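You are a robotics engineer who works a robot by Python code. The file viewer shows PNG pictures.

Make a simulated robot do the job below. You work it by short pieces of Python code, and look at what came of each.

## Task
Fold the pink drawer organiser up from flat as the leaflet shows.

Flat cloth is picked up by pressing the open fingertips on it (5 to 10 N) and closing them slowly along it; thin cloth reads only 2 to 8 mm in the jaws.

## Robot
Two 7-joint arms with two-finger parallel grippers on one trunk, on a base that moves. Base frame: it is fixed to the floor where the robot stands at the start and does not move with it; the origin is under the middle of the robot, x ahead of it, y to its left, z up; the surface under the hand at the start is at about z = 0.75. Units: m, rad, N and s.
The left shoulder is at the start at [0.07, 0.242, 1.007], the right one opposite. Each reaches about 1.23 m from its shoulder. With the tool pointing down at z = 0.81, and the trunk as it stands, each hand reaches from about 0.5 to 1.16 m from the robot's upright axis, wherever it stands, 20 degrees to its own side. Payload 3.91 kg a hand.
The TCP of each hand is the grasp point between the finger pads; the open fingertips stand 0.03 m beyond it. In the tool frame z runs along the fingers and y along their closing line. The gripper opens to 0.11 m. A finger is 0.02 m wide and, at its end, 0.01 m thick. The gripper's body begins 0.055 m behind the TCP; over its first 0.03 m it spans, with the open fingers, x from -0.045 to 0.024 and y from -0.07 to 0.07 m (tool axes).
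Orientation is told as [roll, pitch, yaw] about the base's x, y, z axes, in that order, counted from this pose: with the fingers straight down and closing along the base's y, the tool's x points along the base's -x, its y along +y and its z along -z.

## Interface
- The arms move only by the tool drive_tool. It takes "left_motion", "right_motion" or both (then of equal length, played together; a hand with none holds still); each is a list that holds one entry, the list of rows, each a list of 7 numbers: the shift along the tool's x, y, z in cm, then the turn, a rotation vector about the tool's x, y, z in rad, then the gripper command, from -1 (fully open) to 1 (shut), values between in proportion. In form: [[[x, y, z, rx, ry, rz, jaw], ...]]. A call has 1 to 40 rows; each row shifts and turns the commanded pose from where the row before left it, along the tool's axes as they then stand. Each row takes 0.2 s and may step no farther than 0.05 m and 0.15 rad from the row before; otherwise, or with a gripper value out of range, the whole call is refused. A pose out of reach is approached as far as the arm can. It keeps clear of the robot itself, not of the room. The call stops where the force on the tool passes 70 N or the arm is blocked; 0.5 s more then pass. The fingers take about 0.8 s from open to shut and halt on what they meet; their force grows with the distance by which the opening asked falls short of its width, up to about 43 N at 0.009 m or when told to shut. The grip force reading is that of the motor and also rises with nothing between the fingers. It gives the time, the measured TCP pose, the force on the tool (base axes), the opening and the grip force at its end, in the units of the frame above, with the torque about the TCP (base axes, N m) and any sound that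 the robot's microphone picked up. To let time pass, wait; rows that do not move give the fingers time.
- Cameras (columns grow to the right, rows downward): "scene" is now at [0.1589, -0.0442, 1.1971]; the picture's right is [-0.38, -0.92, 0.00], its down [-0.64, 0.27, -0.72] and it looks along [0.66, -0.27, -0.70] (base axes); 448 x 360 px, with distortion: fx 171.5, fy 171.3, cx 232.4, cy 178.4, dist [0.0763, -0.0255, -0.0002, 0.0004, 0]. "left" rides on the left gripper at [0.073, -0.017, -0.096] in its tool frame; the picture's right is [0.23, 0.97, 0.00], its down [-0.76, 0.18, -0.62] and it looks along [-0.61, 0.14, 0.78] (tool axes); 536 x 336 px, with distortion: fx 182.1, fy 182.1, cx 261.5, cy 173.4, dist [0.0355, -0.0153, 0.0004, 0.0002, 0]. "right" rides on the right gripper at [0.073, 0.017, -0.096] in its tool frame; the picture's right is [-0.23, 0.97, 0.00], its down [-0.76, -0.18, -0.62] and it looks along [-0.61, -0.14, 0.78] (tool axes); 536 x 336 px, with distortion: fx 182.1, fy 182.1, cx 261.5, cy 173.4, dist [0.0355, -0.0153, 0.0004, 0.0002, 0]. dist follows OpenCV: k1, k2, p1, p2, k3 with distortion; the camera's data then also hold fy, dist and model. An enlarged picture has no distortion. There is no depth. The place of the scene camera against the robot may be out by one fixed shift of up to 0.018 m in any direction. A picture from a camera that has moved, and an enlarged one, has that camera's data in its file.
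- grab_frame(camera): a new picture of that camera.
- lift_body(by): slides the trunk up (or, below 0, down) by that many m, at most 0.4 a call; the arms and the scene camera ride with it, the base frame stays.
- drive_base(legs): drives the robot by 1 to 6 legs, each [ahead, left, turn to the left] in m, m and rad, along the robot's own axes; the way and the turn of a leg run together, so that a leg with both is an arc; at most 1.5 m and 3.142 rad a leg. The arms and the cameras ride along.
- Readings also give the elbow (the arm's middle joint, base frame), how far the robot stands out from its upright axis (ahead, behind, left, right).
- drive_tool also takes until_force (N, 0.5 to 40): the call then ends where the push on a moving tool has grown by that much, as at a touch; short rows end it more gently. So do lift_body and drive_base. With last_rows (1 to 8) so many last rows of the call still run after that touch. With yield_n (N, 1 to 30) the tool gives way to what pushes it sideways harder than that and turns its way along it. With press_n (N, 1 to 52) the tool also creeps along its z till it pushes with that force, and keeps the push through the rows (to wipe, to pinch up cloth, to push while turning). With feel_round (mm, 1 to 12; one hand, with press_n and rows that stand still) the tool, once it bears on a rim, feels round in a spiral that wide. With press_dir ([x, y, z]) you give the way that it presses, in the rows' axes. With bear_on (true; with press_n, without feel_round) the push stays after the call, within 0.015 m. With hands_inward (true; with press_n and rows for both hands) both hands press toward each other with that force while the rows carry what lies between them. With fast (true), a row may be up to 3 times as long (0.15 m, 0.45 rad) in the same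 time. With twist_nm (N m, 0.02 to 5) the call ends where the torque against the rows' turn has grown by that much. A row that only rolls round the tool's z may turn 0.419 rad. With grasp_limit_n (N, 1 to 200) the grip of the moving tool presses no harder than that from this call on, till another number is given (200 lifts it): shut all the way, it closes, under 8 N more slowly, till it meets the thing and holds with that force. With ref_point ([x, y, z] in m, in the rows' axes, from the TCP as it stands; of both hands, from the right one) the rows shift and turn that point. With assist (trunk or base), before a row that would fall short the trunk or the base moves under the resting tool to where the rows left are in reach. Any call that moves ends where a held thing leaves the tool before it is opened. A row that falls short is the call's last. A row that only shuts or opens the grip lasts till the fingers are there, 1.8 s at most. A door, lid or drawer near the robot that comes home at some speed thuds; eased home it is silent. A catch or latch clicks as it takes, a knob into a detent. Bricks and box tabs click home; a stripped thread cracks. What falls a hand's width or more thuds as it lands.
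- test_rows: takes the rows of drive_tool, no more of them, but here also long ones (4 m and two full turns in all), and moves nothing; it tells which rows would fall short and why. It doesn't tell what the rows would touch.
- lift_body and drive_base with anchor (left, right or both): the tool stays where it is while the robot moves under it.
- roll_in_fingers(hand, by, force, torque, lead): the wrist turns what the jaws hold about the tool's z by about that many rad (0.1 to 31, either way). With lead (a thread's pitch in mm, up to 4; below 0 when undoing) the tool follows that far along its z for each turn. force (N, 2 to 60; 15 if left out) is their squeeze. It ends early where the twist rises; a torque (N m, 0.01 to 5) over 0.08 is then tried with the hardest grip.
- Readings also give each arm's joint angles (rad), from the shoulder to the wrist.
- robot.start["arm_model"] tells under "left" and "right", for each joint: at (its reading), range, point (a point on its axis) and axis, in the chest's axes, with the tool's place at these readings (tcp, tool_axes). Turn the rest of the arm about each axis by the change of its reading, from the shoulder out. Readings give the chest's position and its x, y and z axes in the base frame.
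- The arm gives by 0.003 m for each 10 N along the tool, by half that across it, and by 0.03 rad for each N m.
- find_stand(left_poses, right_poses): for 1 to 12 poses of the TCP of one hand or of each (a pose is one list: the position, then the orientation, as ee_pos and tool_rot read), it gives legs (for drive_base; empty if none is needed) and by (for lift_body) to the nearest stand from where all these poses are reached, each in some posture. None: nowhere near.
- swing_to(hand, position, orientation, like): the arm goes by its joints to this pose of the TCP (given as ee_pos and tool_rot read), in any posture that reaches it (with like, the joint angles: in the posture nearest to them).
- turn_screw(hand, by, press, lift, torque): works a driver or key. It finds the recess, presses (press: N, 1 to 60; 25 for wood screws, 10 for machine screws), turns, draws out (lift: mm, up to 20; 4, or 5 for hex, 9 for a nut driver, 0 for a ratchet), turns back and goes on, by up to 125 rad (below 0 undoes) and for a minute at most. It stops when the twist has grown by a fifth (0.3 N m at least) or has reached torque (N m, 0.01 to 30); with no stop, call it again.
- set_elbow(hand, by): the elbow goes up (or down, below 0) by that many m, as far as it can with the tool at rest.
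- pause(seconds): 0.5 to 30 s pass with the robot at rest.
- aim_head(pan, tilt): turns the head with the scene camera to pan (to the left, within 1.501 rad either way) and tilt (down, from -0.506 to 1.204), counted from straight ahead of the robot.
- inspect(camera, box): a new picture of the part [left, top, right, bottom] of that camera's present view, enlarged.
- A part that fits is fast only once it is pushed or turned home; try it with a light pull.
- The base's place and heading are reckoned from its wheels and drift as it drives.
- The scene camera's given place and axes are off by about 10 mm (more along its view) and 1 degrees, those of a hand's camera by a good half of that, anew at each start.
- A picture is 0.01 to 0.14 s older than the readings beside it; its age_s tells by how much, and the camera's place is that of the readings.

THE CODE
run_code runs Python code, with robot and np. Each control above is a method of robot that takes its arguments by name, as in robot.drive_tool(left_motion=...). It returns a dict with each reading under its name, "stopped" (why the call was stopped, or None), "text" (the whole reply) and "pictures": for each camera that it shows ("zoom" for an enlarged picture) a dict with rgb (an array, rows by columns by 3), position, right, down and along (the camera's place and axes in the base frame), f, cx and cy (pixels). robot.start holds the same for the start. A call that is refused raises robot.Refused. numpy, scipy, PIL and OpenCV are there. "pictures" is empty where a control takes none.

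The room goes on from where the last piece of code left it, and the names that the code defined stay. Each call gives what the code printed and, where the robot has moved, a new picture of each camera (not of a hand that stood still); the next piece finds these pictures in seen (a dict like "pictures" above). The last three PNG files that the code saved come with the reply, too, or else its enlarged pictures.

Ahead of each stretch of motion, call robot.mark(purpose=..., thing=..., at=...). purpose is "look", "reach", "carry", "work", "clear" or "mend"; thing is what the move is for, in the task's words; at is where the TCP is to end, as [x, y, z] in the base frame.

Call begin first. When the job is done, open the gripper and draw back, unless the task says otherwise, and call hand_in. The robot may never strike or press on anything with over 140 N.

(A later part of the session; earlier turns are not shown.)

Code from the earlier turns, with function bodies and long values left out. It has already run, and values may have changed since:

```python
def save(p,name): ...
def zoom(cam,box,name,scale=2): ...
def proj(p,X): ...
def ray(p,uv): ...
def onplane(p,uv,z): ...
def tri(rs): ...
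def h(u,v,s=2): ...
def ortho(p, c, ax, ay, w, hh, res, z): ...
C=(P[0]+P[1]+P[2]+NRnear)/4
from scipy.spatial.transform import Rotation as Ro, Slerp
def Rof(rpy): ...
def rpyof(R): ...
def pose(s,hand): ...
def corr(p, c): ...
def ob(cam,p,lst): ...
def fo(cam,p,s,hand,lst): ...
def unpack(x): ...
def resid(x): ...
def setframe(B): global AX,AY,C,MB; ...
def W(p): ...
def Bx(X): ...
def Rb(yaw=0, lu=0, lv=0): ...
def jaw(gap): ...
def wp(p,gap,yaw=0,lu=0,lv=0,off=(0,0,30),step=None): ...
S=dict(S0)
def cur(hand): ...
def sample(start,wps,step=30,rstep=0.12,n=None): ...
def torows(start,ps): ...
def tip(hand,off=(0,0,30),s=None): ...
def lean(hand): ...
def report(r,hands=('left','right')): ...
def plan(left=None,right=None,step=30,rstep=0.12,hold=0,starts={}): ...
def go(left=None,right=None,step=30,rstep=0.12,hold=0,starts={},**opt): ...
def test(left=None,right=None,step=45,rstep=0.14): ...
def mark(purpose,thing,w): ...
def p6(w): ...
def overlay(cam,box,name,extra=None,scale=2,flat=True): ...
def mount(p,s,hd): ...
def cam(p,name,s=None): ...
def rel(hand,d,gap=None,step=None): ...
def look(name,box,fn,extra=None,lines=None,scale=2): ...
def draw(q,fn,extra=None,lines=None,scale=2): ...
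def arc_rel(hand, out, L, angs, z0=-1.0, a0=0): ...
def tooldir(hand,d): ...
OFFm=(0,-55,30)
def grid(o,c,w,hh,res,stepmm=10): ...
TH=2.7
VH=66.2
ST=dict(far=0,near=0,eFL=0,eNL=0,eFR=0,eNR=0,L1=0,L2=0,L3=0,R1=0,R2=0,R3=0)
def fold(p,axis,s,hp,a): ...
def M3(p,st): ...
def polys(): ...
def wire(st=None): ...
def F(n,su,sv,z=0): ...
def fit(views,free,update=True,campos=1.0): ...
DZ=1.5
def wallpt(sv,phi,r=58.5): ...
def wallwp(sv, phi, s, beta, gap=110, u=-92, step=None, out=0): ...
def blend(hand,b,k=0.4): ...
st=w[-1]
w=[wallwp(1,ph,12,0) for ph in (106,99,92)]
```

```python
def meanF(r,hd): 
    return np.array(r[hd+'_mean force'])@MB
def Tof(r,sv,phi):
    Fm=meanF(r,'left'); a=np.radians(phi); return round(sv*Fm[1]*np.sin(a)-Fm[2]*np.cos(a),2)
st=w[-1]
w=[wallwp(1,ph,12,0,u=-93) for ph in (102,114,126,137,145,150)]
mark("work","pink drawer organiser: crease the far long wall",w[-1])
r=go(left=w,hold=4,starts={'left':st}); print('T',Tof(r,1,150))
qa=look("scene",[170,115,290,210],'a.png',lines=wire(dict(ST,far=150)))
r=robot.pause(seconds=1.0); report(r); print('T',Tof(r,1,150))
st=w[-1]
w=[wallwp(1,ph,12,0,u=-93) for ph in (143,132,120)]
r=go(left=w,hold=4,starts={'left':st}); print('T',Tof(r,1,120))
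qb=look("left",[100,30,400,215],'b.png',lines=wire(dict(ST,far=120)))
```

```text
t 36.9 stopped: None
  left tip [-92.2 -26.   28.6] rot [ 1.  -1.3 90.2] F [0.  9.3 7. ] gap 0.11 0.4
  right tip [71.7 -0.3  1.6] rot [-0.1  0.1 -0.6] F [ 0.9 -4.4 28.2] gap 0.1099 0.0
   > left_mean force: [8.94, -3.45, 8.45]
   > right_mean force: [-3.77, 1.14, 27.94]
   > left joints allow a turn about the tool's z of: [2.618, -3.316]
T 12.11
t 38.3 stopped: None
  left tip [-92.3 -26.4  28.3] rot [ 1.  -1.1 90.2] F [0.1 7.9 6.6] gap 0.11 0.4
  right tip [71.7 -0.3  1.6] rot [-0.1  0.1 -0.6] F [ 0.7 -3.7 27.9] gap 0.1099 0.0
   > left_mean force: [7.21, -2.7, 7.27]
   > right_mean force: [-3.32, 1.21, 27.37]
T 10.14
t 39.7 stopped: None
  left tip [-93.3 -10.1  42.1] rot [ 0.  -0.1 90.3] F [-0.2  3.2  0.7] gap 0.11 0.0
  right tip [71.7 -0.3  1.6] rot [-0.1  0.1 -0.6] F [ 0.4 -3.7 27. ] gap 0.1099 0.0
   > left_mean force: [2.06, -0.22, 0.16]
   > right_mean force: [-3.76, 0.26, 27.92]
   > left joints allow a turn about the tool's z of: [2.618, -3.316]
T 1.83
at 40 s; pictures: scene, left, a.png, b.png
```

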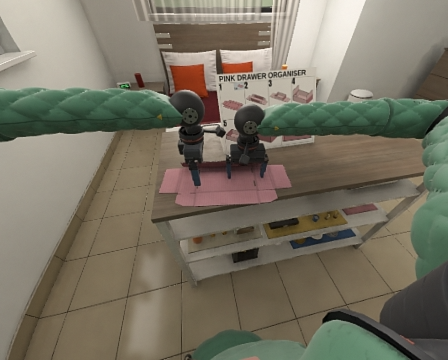

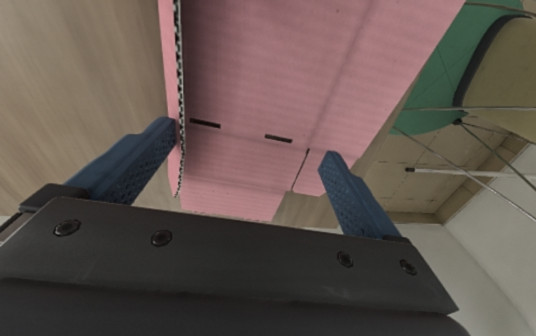

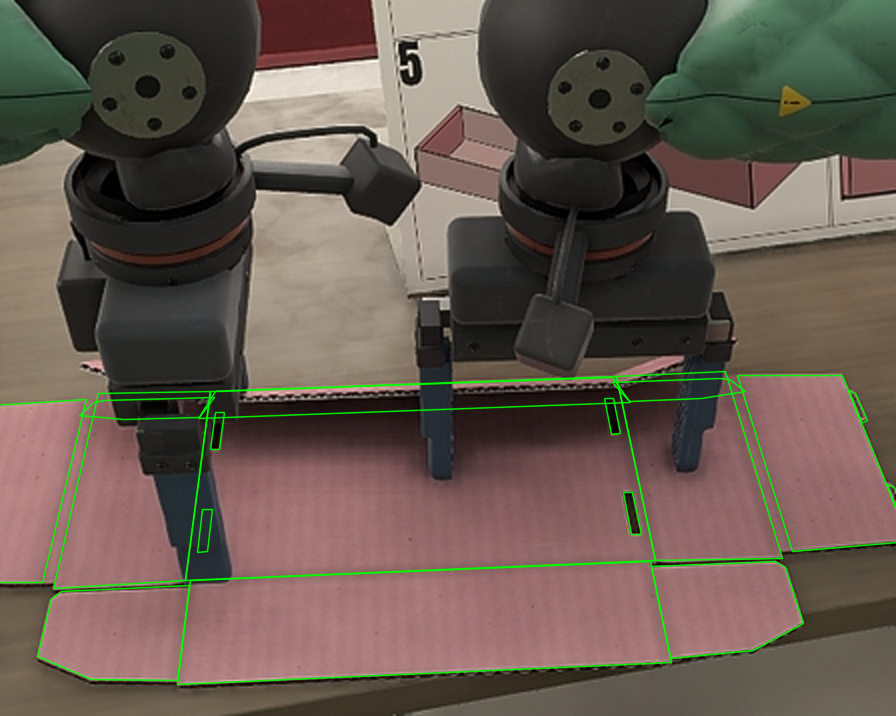

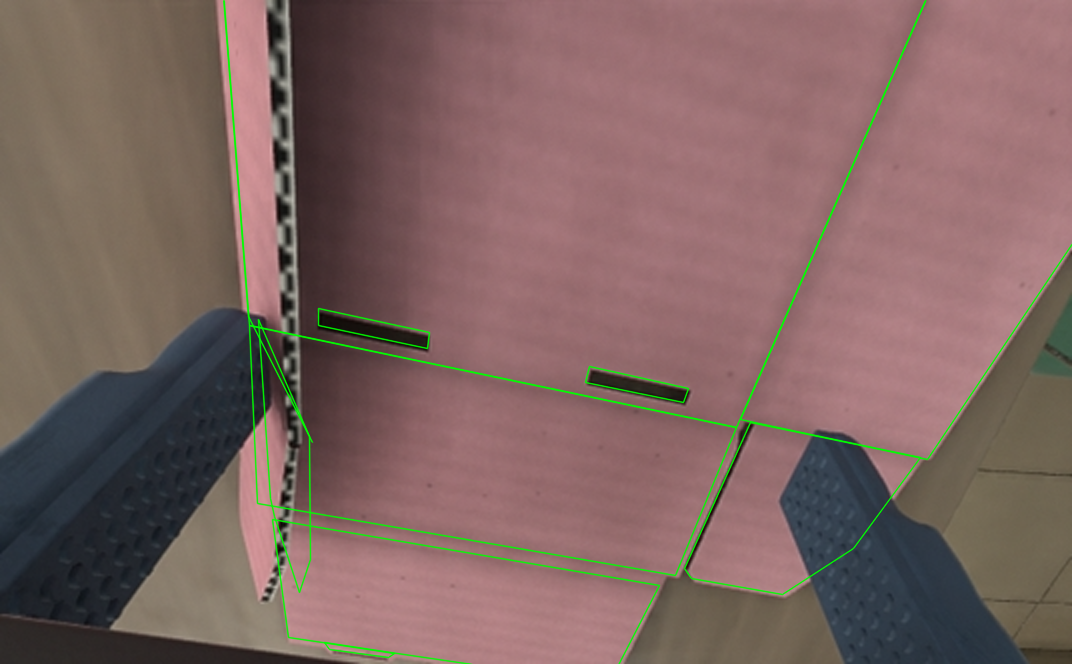

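```python
st=w[-1]
w=[wallwp(1,ph,s,0,u=-93) for ph,s in ((108,12),(96,11),(86,10),(78,8))]
mark("clear","pink drawer organiser: far long wall",w[-1])
r=go(left=w,hold=2,starts={'left':st}); print('T',Tof(r,1,78))
qa=look("left",[100,30,400,215],'a.png',lines=wire(dict(ST,far=90)))
qb=look("scene",[170,115,290,210],'b.png',lines=wire(dict(ST,far=90)))
qc=look("right",None,'c.png')
```

```text
t 41.0 stopped: None
  left tip [-93.1  25.3  48.9] rot [-0.  -0.  90.1] F [1.3 0.2 0.2] gap 0.11 0.0
  right tip [71.7 -0.3  1.6] rot [-0.1  0.1 -0.6] F [ 0.5 -2.3 27.5] gap 0.1099 0.0
   > left_mean force: [0.39, 0.19, 0.17]
   > right_mean force: [-3.08, 0.92, 27.33]
   > left joints allow a turn about the tool's z of: [2.618, -3.316]
T 0.26
at 41 s; pictures: scene, left, a.png, b.png, c.png
```

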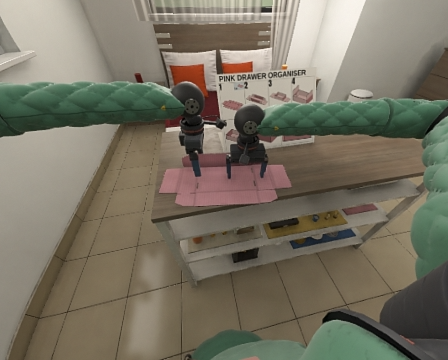

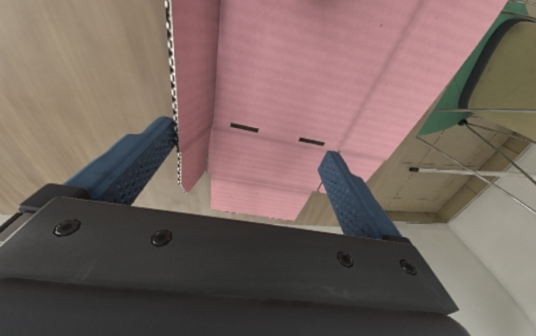

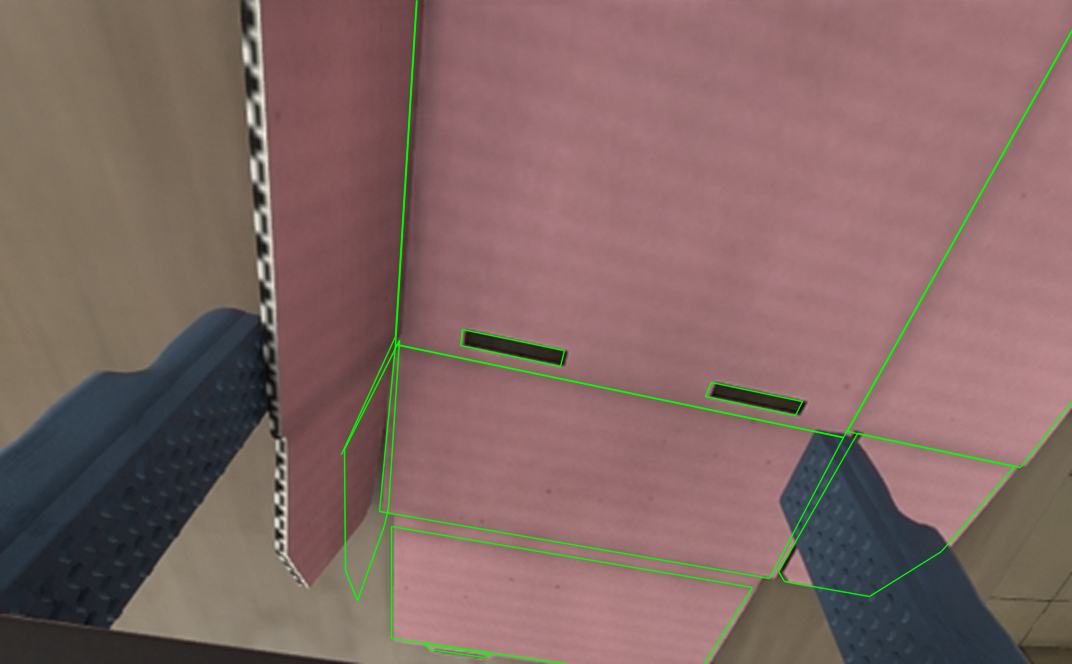

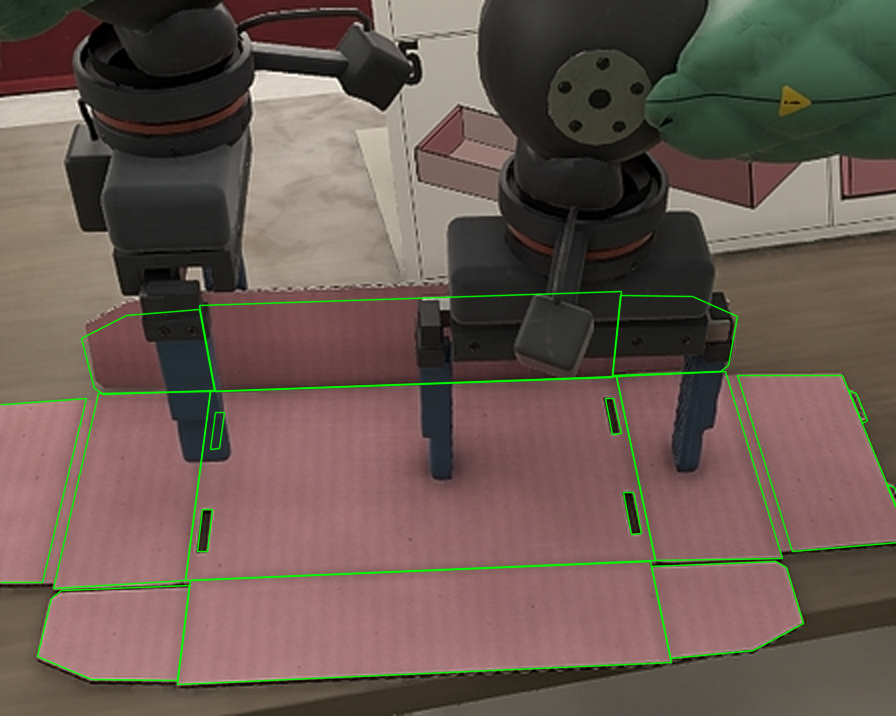

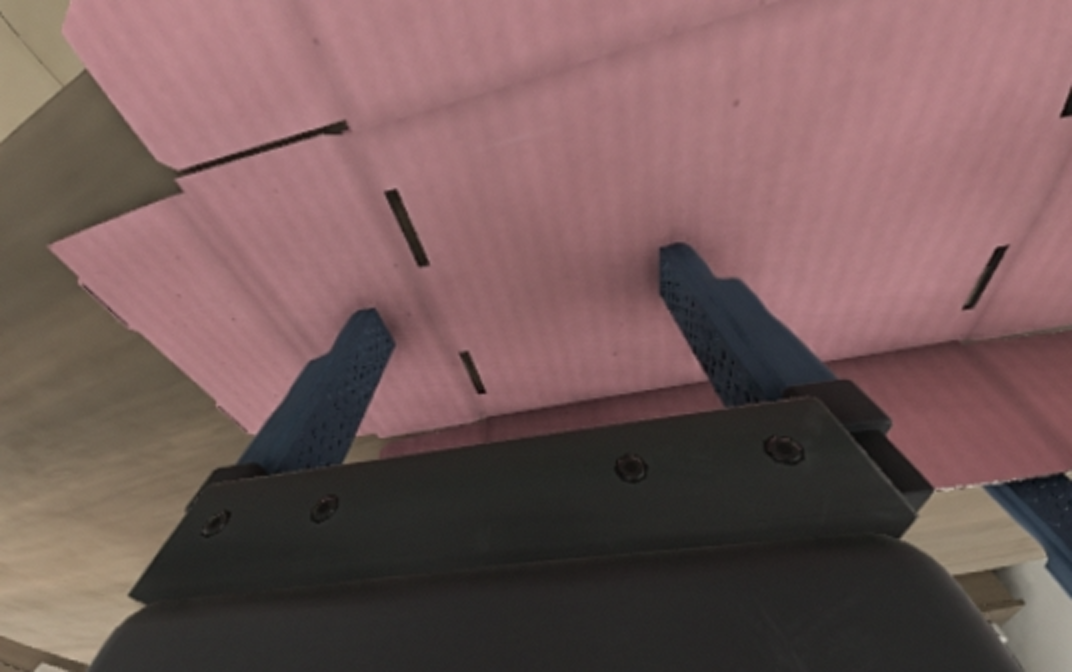

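```python
ST['far']=78
OFFp=(0,55,30)
st=blend('left',w[-1])
w=[wp((-93,27,62),110,yaw=90,step=20),wp((-93,15,70),110,yaw=90,step=20),wp((-93,-15,68),110,yaw=90,step=32),
   wp((-92,-118,30),110,yaw=90,lv=-2.3,off=OFFp,step=32),wp((-92,-128,10),110,yaw=90,lv=-2.3,off=OFFp,step=24),wp((-92,-128.5,2.5),110,yaw=90,lv=-2.3,off=OFFp,step=8)]
mark("reach","pink drawer organiser: edge of the near long wall",w[-1])
r=go(left=w,starts={'left':st})
r=go(left=[rel('left',(0,0,-8),step=1)],until_force=3)
print(tip('left',OFFp),tip('left',OFFm))
qa=look("left",[270,110,400,191],'a.png',lines=wire(),extra=[tip('left',(9.6,55,30))])
qb=look("scene",[170,115,290,210],'b.png',lines=wire())
```

```text
t 43.0 stopped: None
  left tip [-91.9 -74.4   3.4] rot [ 1.8 -1.8 90. ] F [ 0.6 -0.6  1.1] gap 0.11 0.1
  right tip [71.8 -0.2  1.6] rot [ 0.1 -0.1 -0.6] F [ 1.3 -2.7 27.5] gap 0.1099 0.1
   > left joints allow a turn about the tool's z of: [2.793, -3.142]
t 44.5 stopped: stopped in row 5 (left hand): the force on the tool changed by as much as was asked; the commanded pose now lies on the row's line, as far along as the tool got
  left tip [-90.6 -73.2   2.4] rot [ 1.7 -1.7 90.1] F [-0.5 -0.2  0.6] gap 0.11 0.0
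  right tip [71.7 -0.1  1.6] rot [ 0.1 -0.1 -0.6] F [ 0.3 -3.8 27.7] gap 0.1099 0.1
   > left joints allow a turn about the tool's z of: [2.793, -3.142]
   > stopped in row 5 (left hand): the force on the tool changed by as much as was asked; the commanded pose now lies on the row's line, as far along as the tool got
[ -90.5049 -128.194     0.3382] [-90.7191 -18.2695   4.4072]
at 44 s; pictures: scene, left, a.png, b.png
```

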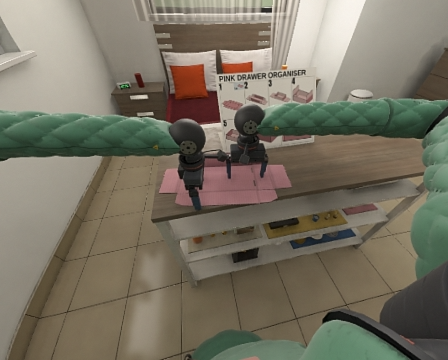

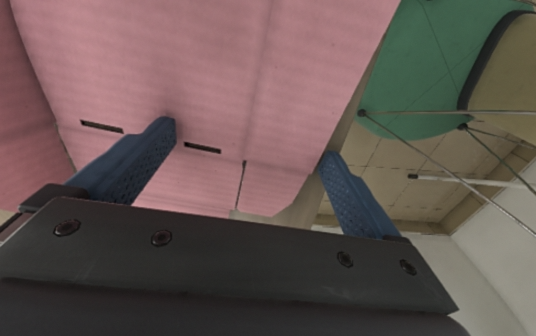

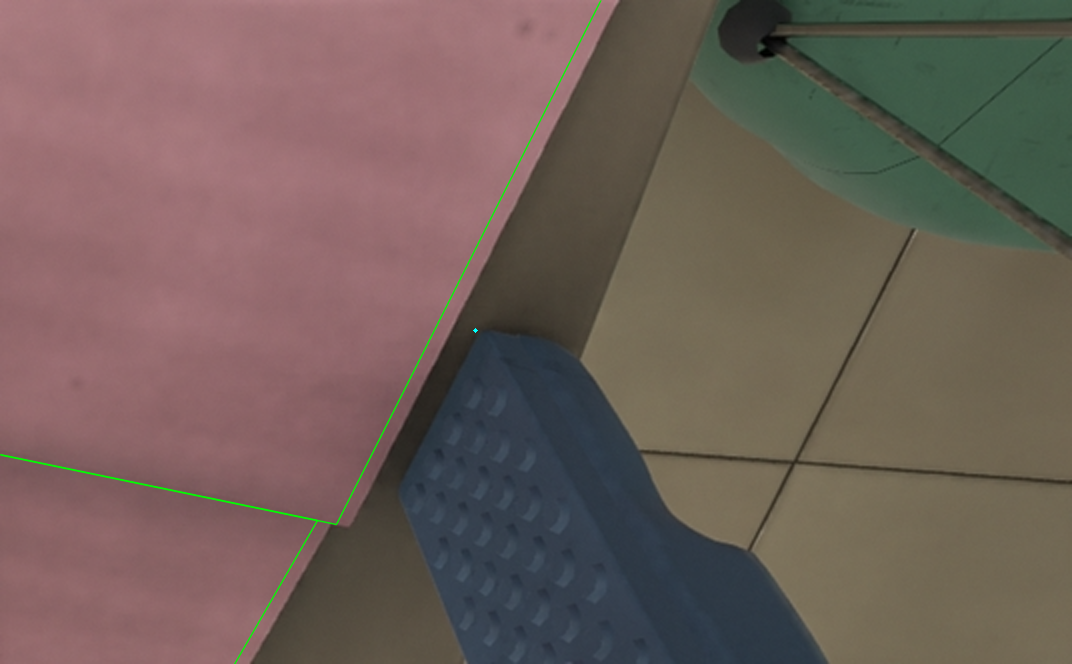

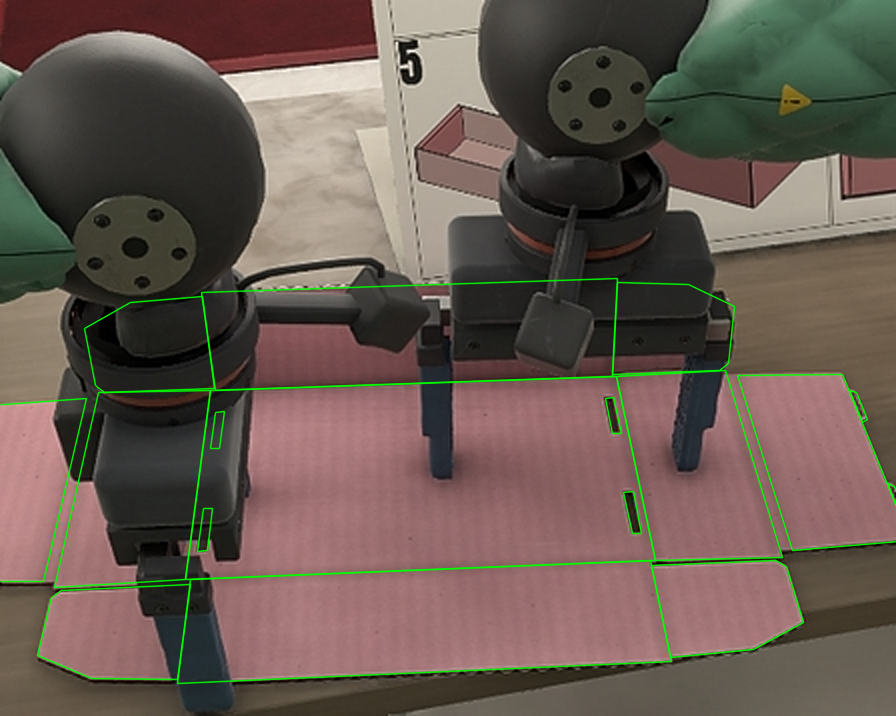

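```python
def lean(hand,yaw=None):
    t,R=pose(S,hand); Q=MB.T@R; z=-Q[:,2]; x=Q[:,0]
    return np.degrees([np.arctan2(z[0],z[2]),np.arctan2(z[1],z[2]),np.arctan2(x[0],-x[1])])
w=[rel('left',(0,d,0.1),step=50) for d in (1.6,3.2,4.4,4.8,4.8)]
for ph in (1,3,6,10,15,20,25,30):
    a=np.radians(ph); w.append(rel('left',(0,4.8+58.5*(1-np.cos(a)),0.1+58.5*np.sin(a)),step=50))
mark("work","pink drawer organiser: fold the near long wall up",w[-1])
r=go(left=w,hold=2,press_n=8,press_dir=tooldir('left',(0,1,-0.1)))
print(tip('left',OFFp),meanF(r,'left'))
qa=look("left",[150,50,450,235],'a.png',lines=wire(dict(ST,near=30)))
qb=look("scene",[170,115,290,210],'b.png',lines=wire(dict(ST,near=30)))
```

```text
t 47.9 stopped: None
  left tip [-90.2 -48.6  28.8] rot [ 0.  -2.2 90.1] F [-0.5  0.7 -0.1] gap 0.11 0.1
  right tip [73.7  1.7  1.4] rot [ 0.1 -0.1 -1.5] F [ 3.9  0.1 26.8] gap 0.1099 0.0
   > left_mean force: [0.04, 0.16, 0.17]
   > right_mean force: [-0.02, -1.62, 27.45]
   > left joints allow a turn about the tool's z of: [2.793, -3.142]
[ -90.1688 -103.5509   26.6843] [-0.1642 -0.0151  0.17  ]
at 48 s; pictures: scene, left, a.png, b.png
```

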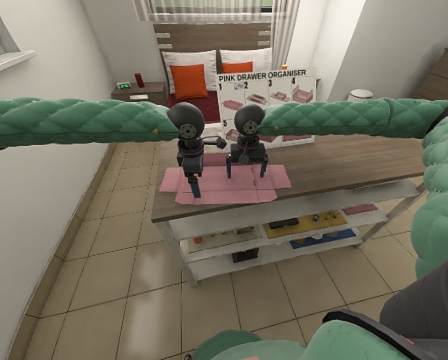

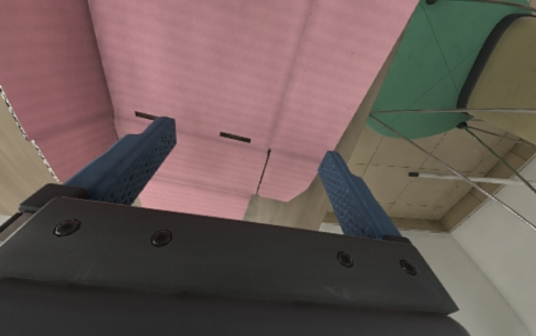

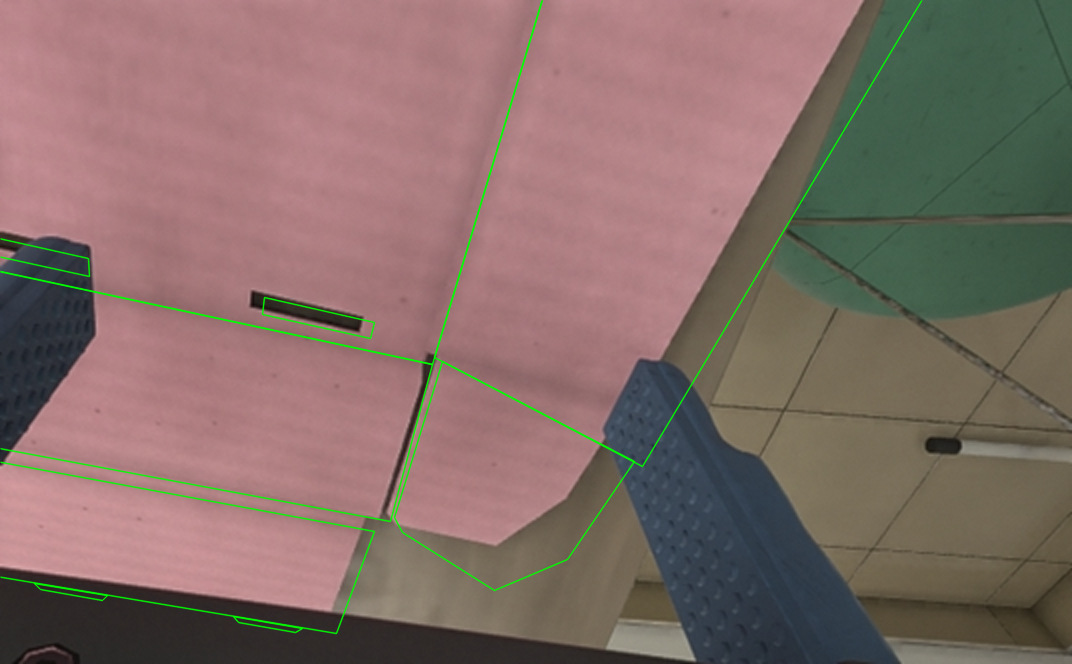

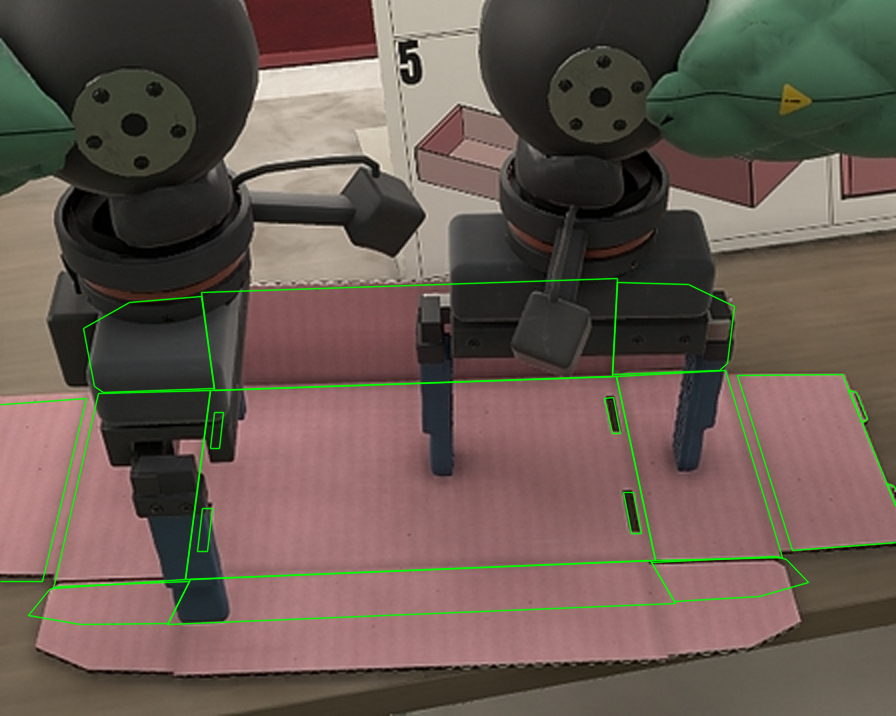

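```python
draw(qa,'a.png'); 
qb=look("scene",[140,140,240,230],'b.png')
qc=look("scene",[215,140,315,220],'c.png')
```

```text
at 48 s; pictures: a.png, b.png, c.png
```

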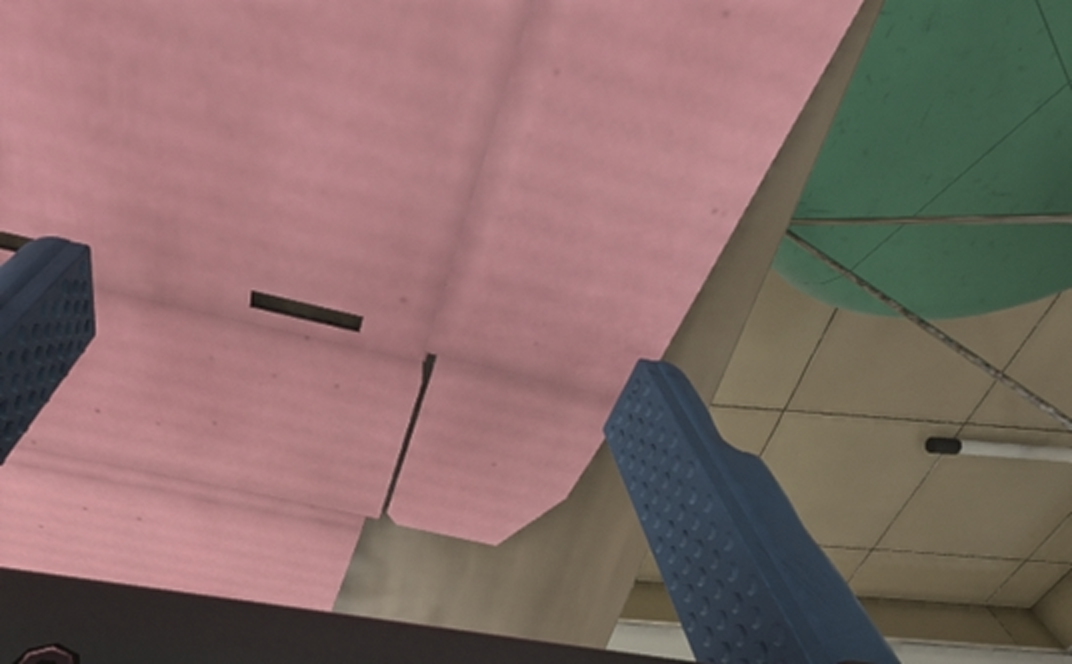

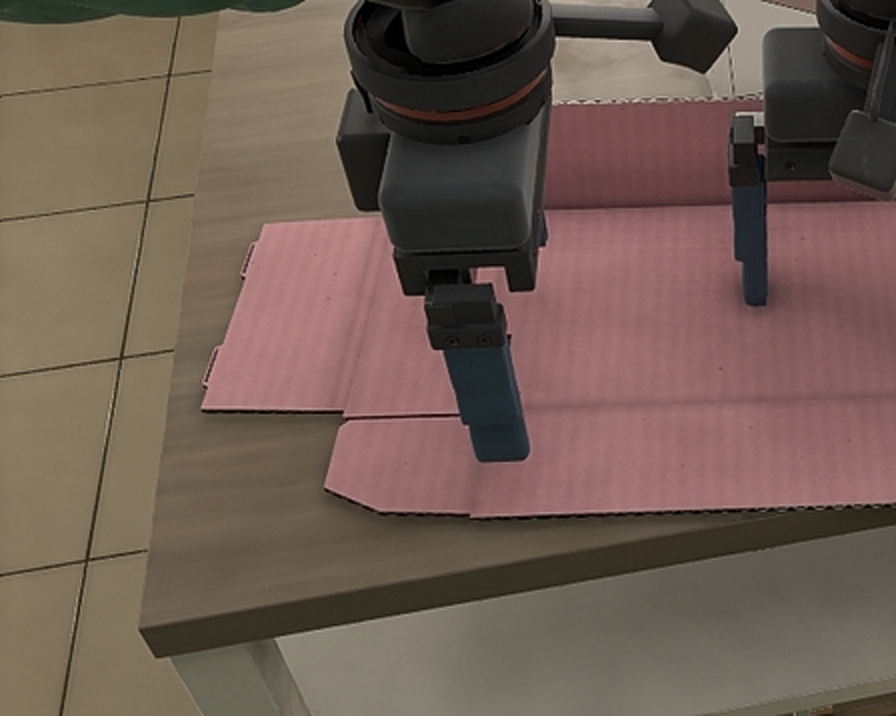

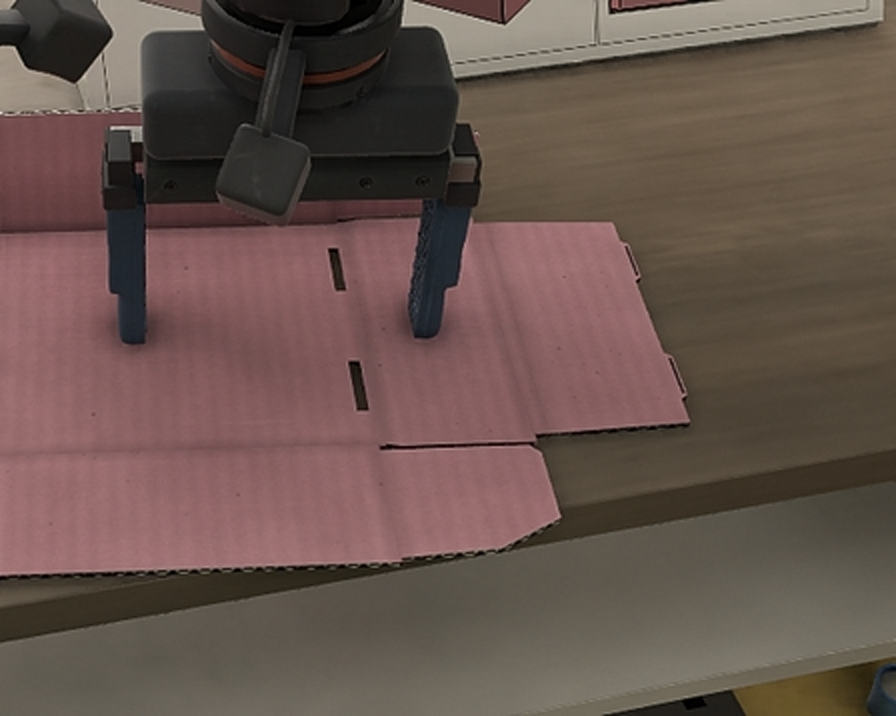

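```python
s=fit([(qa,[(F('si',-1,-1),(251,299)),(F('so',-1,-1),(362,324)),(F('A',-1,-1),(497,545)),(F('B',-1,-1),(568,497)),(F('E',-1,-1),(380,518))]),
(qb,[(F('I',-1,1),(264,224)),(F('I',-1,-1),(202,408)),(F('A',-1,-1),(325,486)),(F('B',-1,-1),(379,511)),(F('W',-1,-1),(470,516))]),
(qc,[(F('so',1,1),(334,248)),(F('si',1,1),(340,290)),(F('si',1,-1),(354,361)),(F('so',1,-1),(363,410)),(F('I',1,1),(613,222)),(F('I',1,-1),(689,422)),(F('A',1,-1),(561,516)),(F('W',1,-1),(401,561))])],['near'])
TF=[onplane(q,h(*uv),C[2]-0.0027) for q,uv in [(qb,(139,630)),(qb,(600,547)),(qa,(712,403)),(qa,(884,0)),(qc,(896,448))]]
TL=[onplane(q,h(*uv),C[2]-0.0027) for q,uv in [(qb,(174,351)),(qb,(211,72))]]
for X in TF+TL: print(Bx(X))
d=Bx(TF[-1])-Bx(TF[0]); print(np.degrees(np.arctan2(d[1],d[0])))
```

```text
shift [ 0.64  2.09 -0.68] {'near': (np.float64(1.3), np.float64(0.5))} cam [ 0.9 -0.5  0.2 -0.4  0.3  0.2 -0.5  0.2  0.2] rms 0.42 0.9
[-226.2643 -169.2134   -2.7   ]
[ -54.1681 -138.604    -2.7   ]
[-101.9629 -147.2695   -2.7   ]
[ -11.3132 -131.101    -2.7   ]
[306.8941 -75.2212  -2.7   ]
[-252.873   -22.3224   -2.7   ]
[-291.6976  198.2213   -2.7   ]
9.99812433567916
at 48 s; pictures: none, as the robot has not moved
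```

```python
def getframe(): return [C[0],C[1],C[2],np.arctan2(AY[1],AY[0])]
Fold=getframe(); tR=tip('right'); yR=lean('right')[2]
a=np.radians(10); sh=np.array([[np.cos(a),-np.sin(a)],[np.sin(a),np.cos(a)]])@np.array([-38,-19.5])
c=W((sh[0],sh[1],0)); setframe([c[0],c[1],c[2],Fold[3]+a])
print([Bx(X).round(1) for X in (TF[0],TF[-1],TL[1])], tip('left',OFFp))
w=[wp((-92,-132,24),70,yaw=90,lv=-22,off=(0,35,30),step=25),wallwp(-1,0,10,30,gap=60,out=16,step=16)]
mark("reach","pink drawer organiser: under the near long wall",w[-1])
r=go(left=w); Lcmd=w[-1]
wr=[wp(tR,110,yaw=yR+0.7)]
mark("work","pink drawer organiser: slide it out over the table's edge",wr[-1])
r=go(right=wr,step=7,hold=1,press_n=20,bear_on=True)
qa=look("left",[150,50,450,235],'a.png',lines=wire())
qb=look("scene",[135,125,295,225],'b.png',lines=wire())
```

```text
[array([-214.2, -107.9,   -2.7]), array([ 327.2, -107.9,   -2.7]), array([-214.8,  265.4,   -2.7])] [-68.7159 -70.0496  26.6843]
t 50.4 stopped: None
  left tip [ -92.1 -109.8    4.1] rot [  0.1 -30.1  90. ] F [-0.6  0.1  0.4] gap 0.0602 0.1
  right tip [110.    7.2   1.4] rot [  0.1  -0.1 -10.8] F [ 4.2  0.3 27.9] gap 0.1099 0.1
   > left joints allow a turn about the tool's z of: [4.014, -2.967]
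t 52.1 stopped: None
  left tip [ -92.1 -109.6    4.1] rot [  0.1 -30.1  90. ] F [ 0.2 -0.6  0.2] gap 0.0602 0.0
  right tip [73.   0.2  1.7] rot [-0.  -0.2 -0.4] F [ 6.1  1.8 19. ] gap 0.1097 0.1
   > right joints allow a turn about the tool's z of: [4.712, -1.222]
at 52 s; pictures: scene, right, left, a.png, b.png
```

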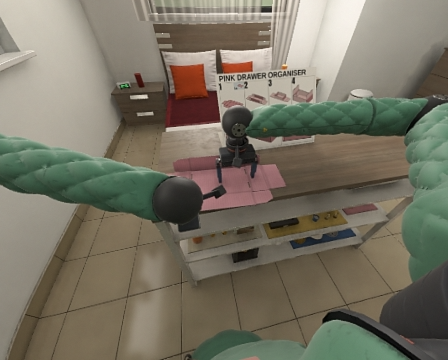

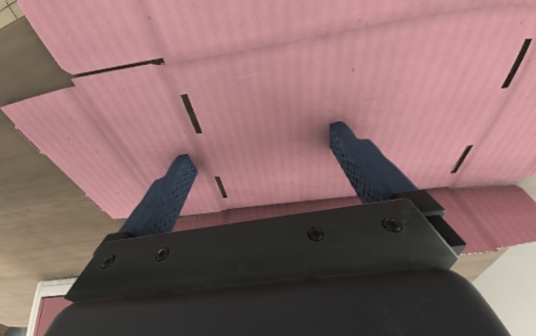

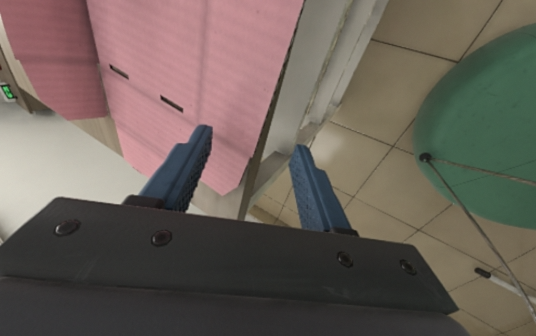

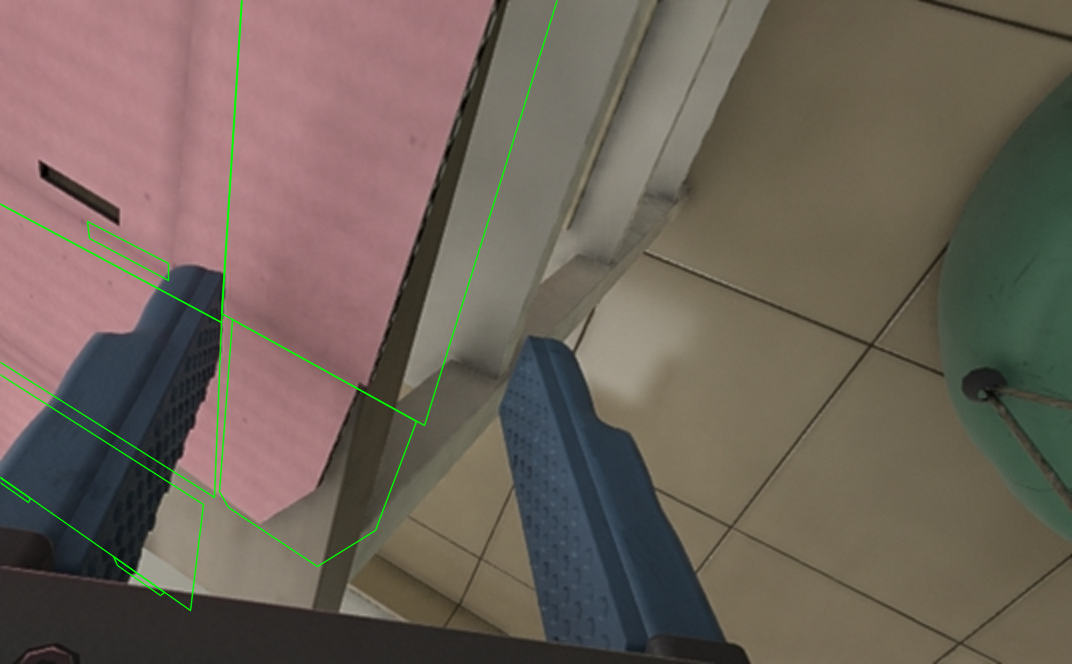

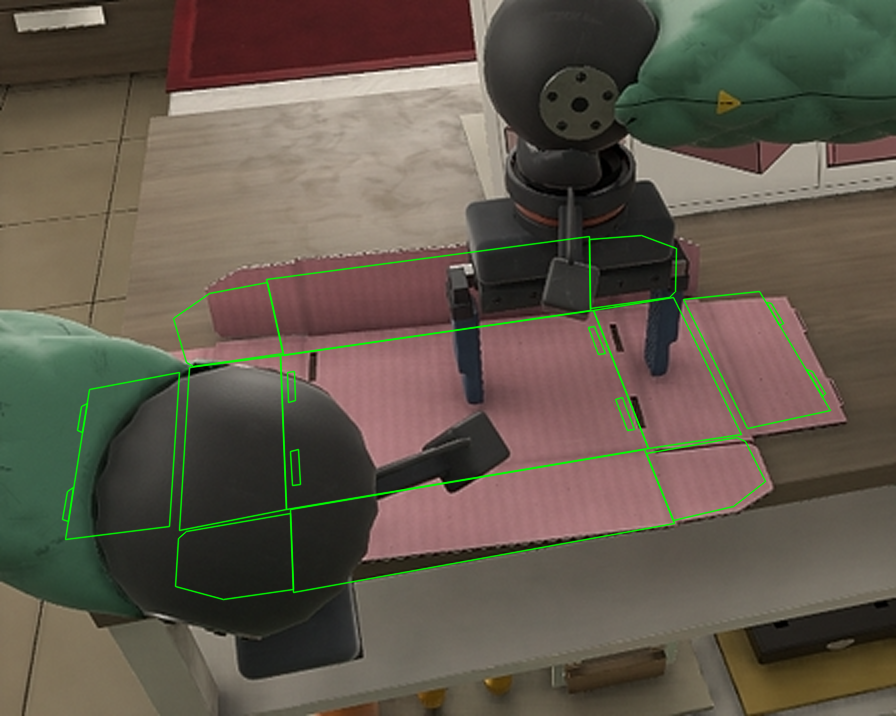

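```python
qc=look("right",None,'c.png')
qb=look("scene",[165,135,295,215],'b.png')
```

```text
at 52 s; pictures: c.png, b.png
```

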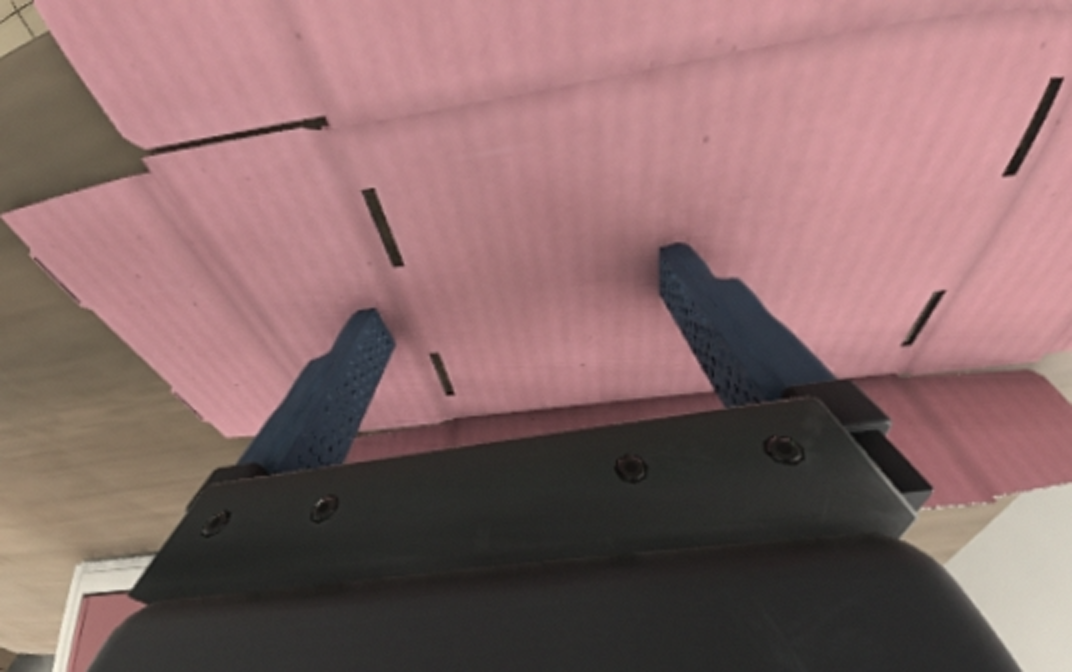

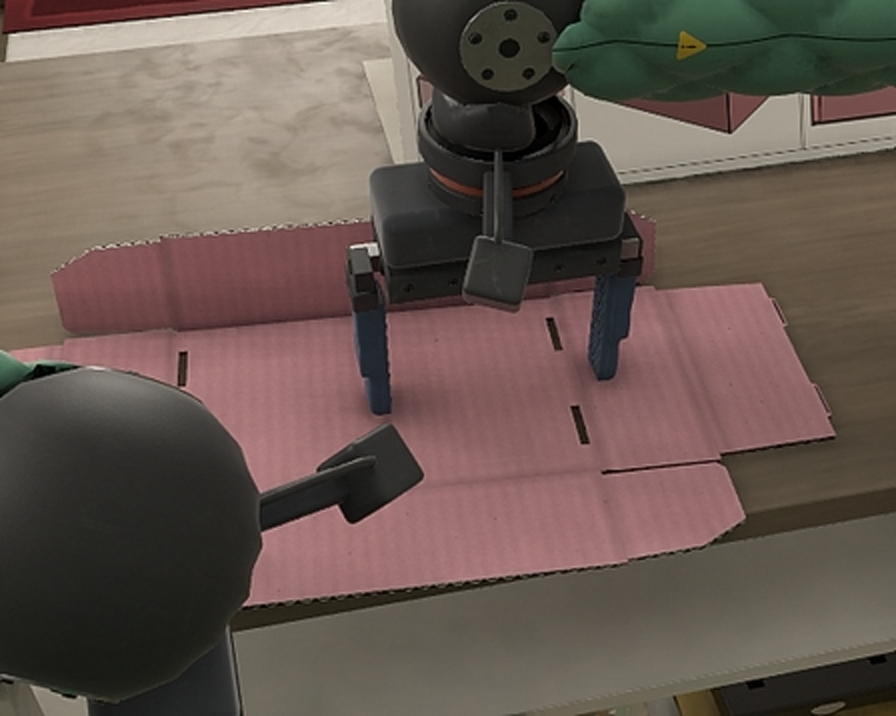

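```python
s=fit([(qa,[(F('si',-1,-1),(39,168)),(F('so',-1,-1),(120,217)),(F('A',-1,-1),(261,523))]),
(qb,[(F('so',1,1),(549,317)),(F('si',1,1),(559,350)),(F('si',1,-1),(574,406)),(F('so',1,-1),(585,443)),(F('so',-1,1),(183,352)),(F('I',1,1),(761,283)),(F('I',1,-1),(836,435)),(F('A',-1,1),(53,273)),(F('W',-1,1),(161,239))]),
(qc,[(F('so',1,-1),(367,189)),(F('si',1,-1),(398,266)),(F('si',1,1),(433,353)),(F('so',1,1),(451,395)),(F('so',-1,-1),(1057,78)),(F('si',-1,-1),(1008,175)),(F('si',-1,1),(941,291)),(F('so',-1,1),(906,345))])],['far','eFL'])
def tedge():
    a,b,c=Bx(TF[0]),Bx(TF[-1]),Bx(TL[1])
    print('front edge v at u=-92,-60,0,106:',[round(np.interp(u,[a[0],b[0]],[a[1],b[1]]),1) for u in (-92,-60,0,106)],' left edge u at v=-50,0,50:',[round(np.interp(v,[a[1],c[1]],[a[0],c[0]]),1) for v in (-50,0,50)])
tedge()
print(tip('right',(0,60,30)),tip('right',(0,-60,30)),lean('right'),tip('left',(0,30,30)))
```

```text
shift [12.03  6.45 -4.67] {'far': (np.float64(78.3), np.float64(2.0)), 'eFL': (np.float64(-7.2), np.float64(1.8))} cam [ 0.  -0.1  1.  -0.   0.9  0.1  0.  -0.8  0.4] rms 0.47 1.0
front edge v at u=-92,-60,0,106: [np.float64(-122.2), np.float64(-119.6), np.float64(-114.7), np.float64(-106.0)]  left edge u at v=-50,0,50: [np.float64(-223.0), np.float64(-227.2), np.float64(-231.4)]
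[ 1.4621 -5.7636  1.6523] [121.1276   3.1894   1.6523] [ 0.0128 -0.1714  4.2787] [ -92.2755 -149.9924  -10.9439]
at 52 s; pictures: none, as the robot has not moved
```

```python
tR=tip('right'); yR=lean('right')[2]
wr=[wp(tR+np.array([-14,-15,0]),110,yaw=yR+3)]
mark("work","pink drawer organiser: slide it out over the table's edge",wr[-1])
r=go(right=wr,step=5,hold=1,press_n=12)
qc=look("right",None,'c.png')
qb=look("scene",[165,135,295,215],'b.png')
qa=look("left",[150,50,450,235],'a.png')
```

```text
t 53.4 stopped: None
  left tip [ -94.4 -124.     4. ] rot [  2.8 -30.   94.7] F [ 0.3  0.5 -0.6] gap 0.0602 0.1
  right tip [ 46.9 -15.9   1.1] rot [-0.   0.1  7.5] F [ 5.1  2.8 12.1] gap 0.1101 0.1
   > right joints allow a turn about the tool's z of: [4.712, -1.222]
at 53 s; pictures: scene, right, c.png, b.png, a.png
```

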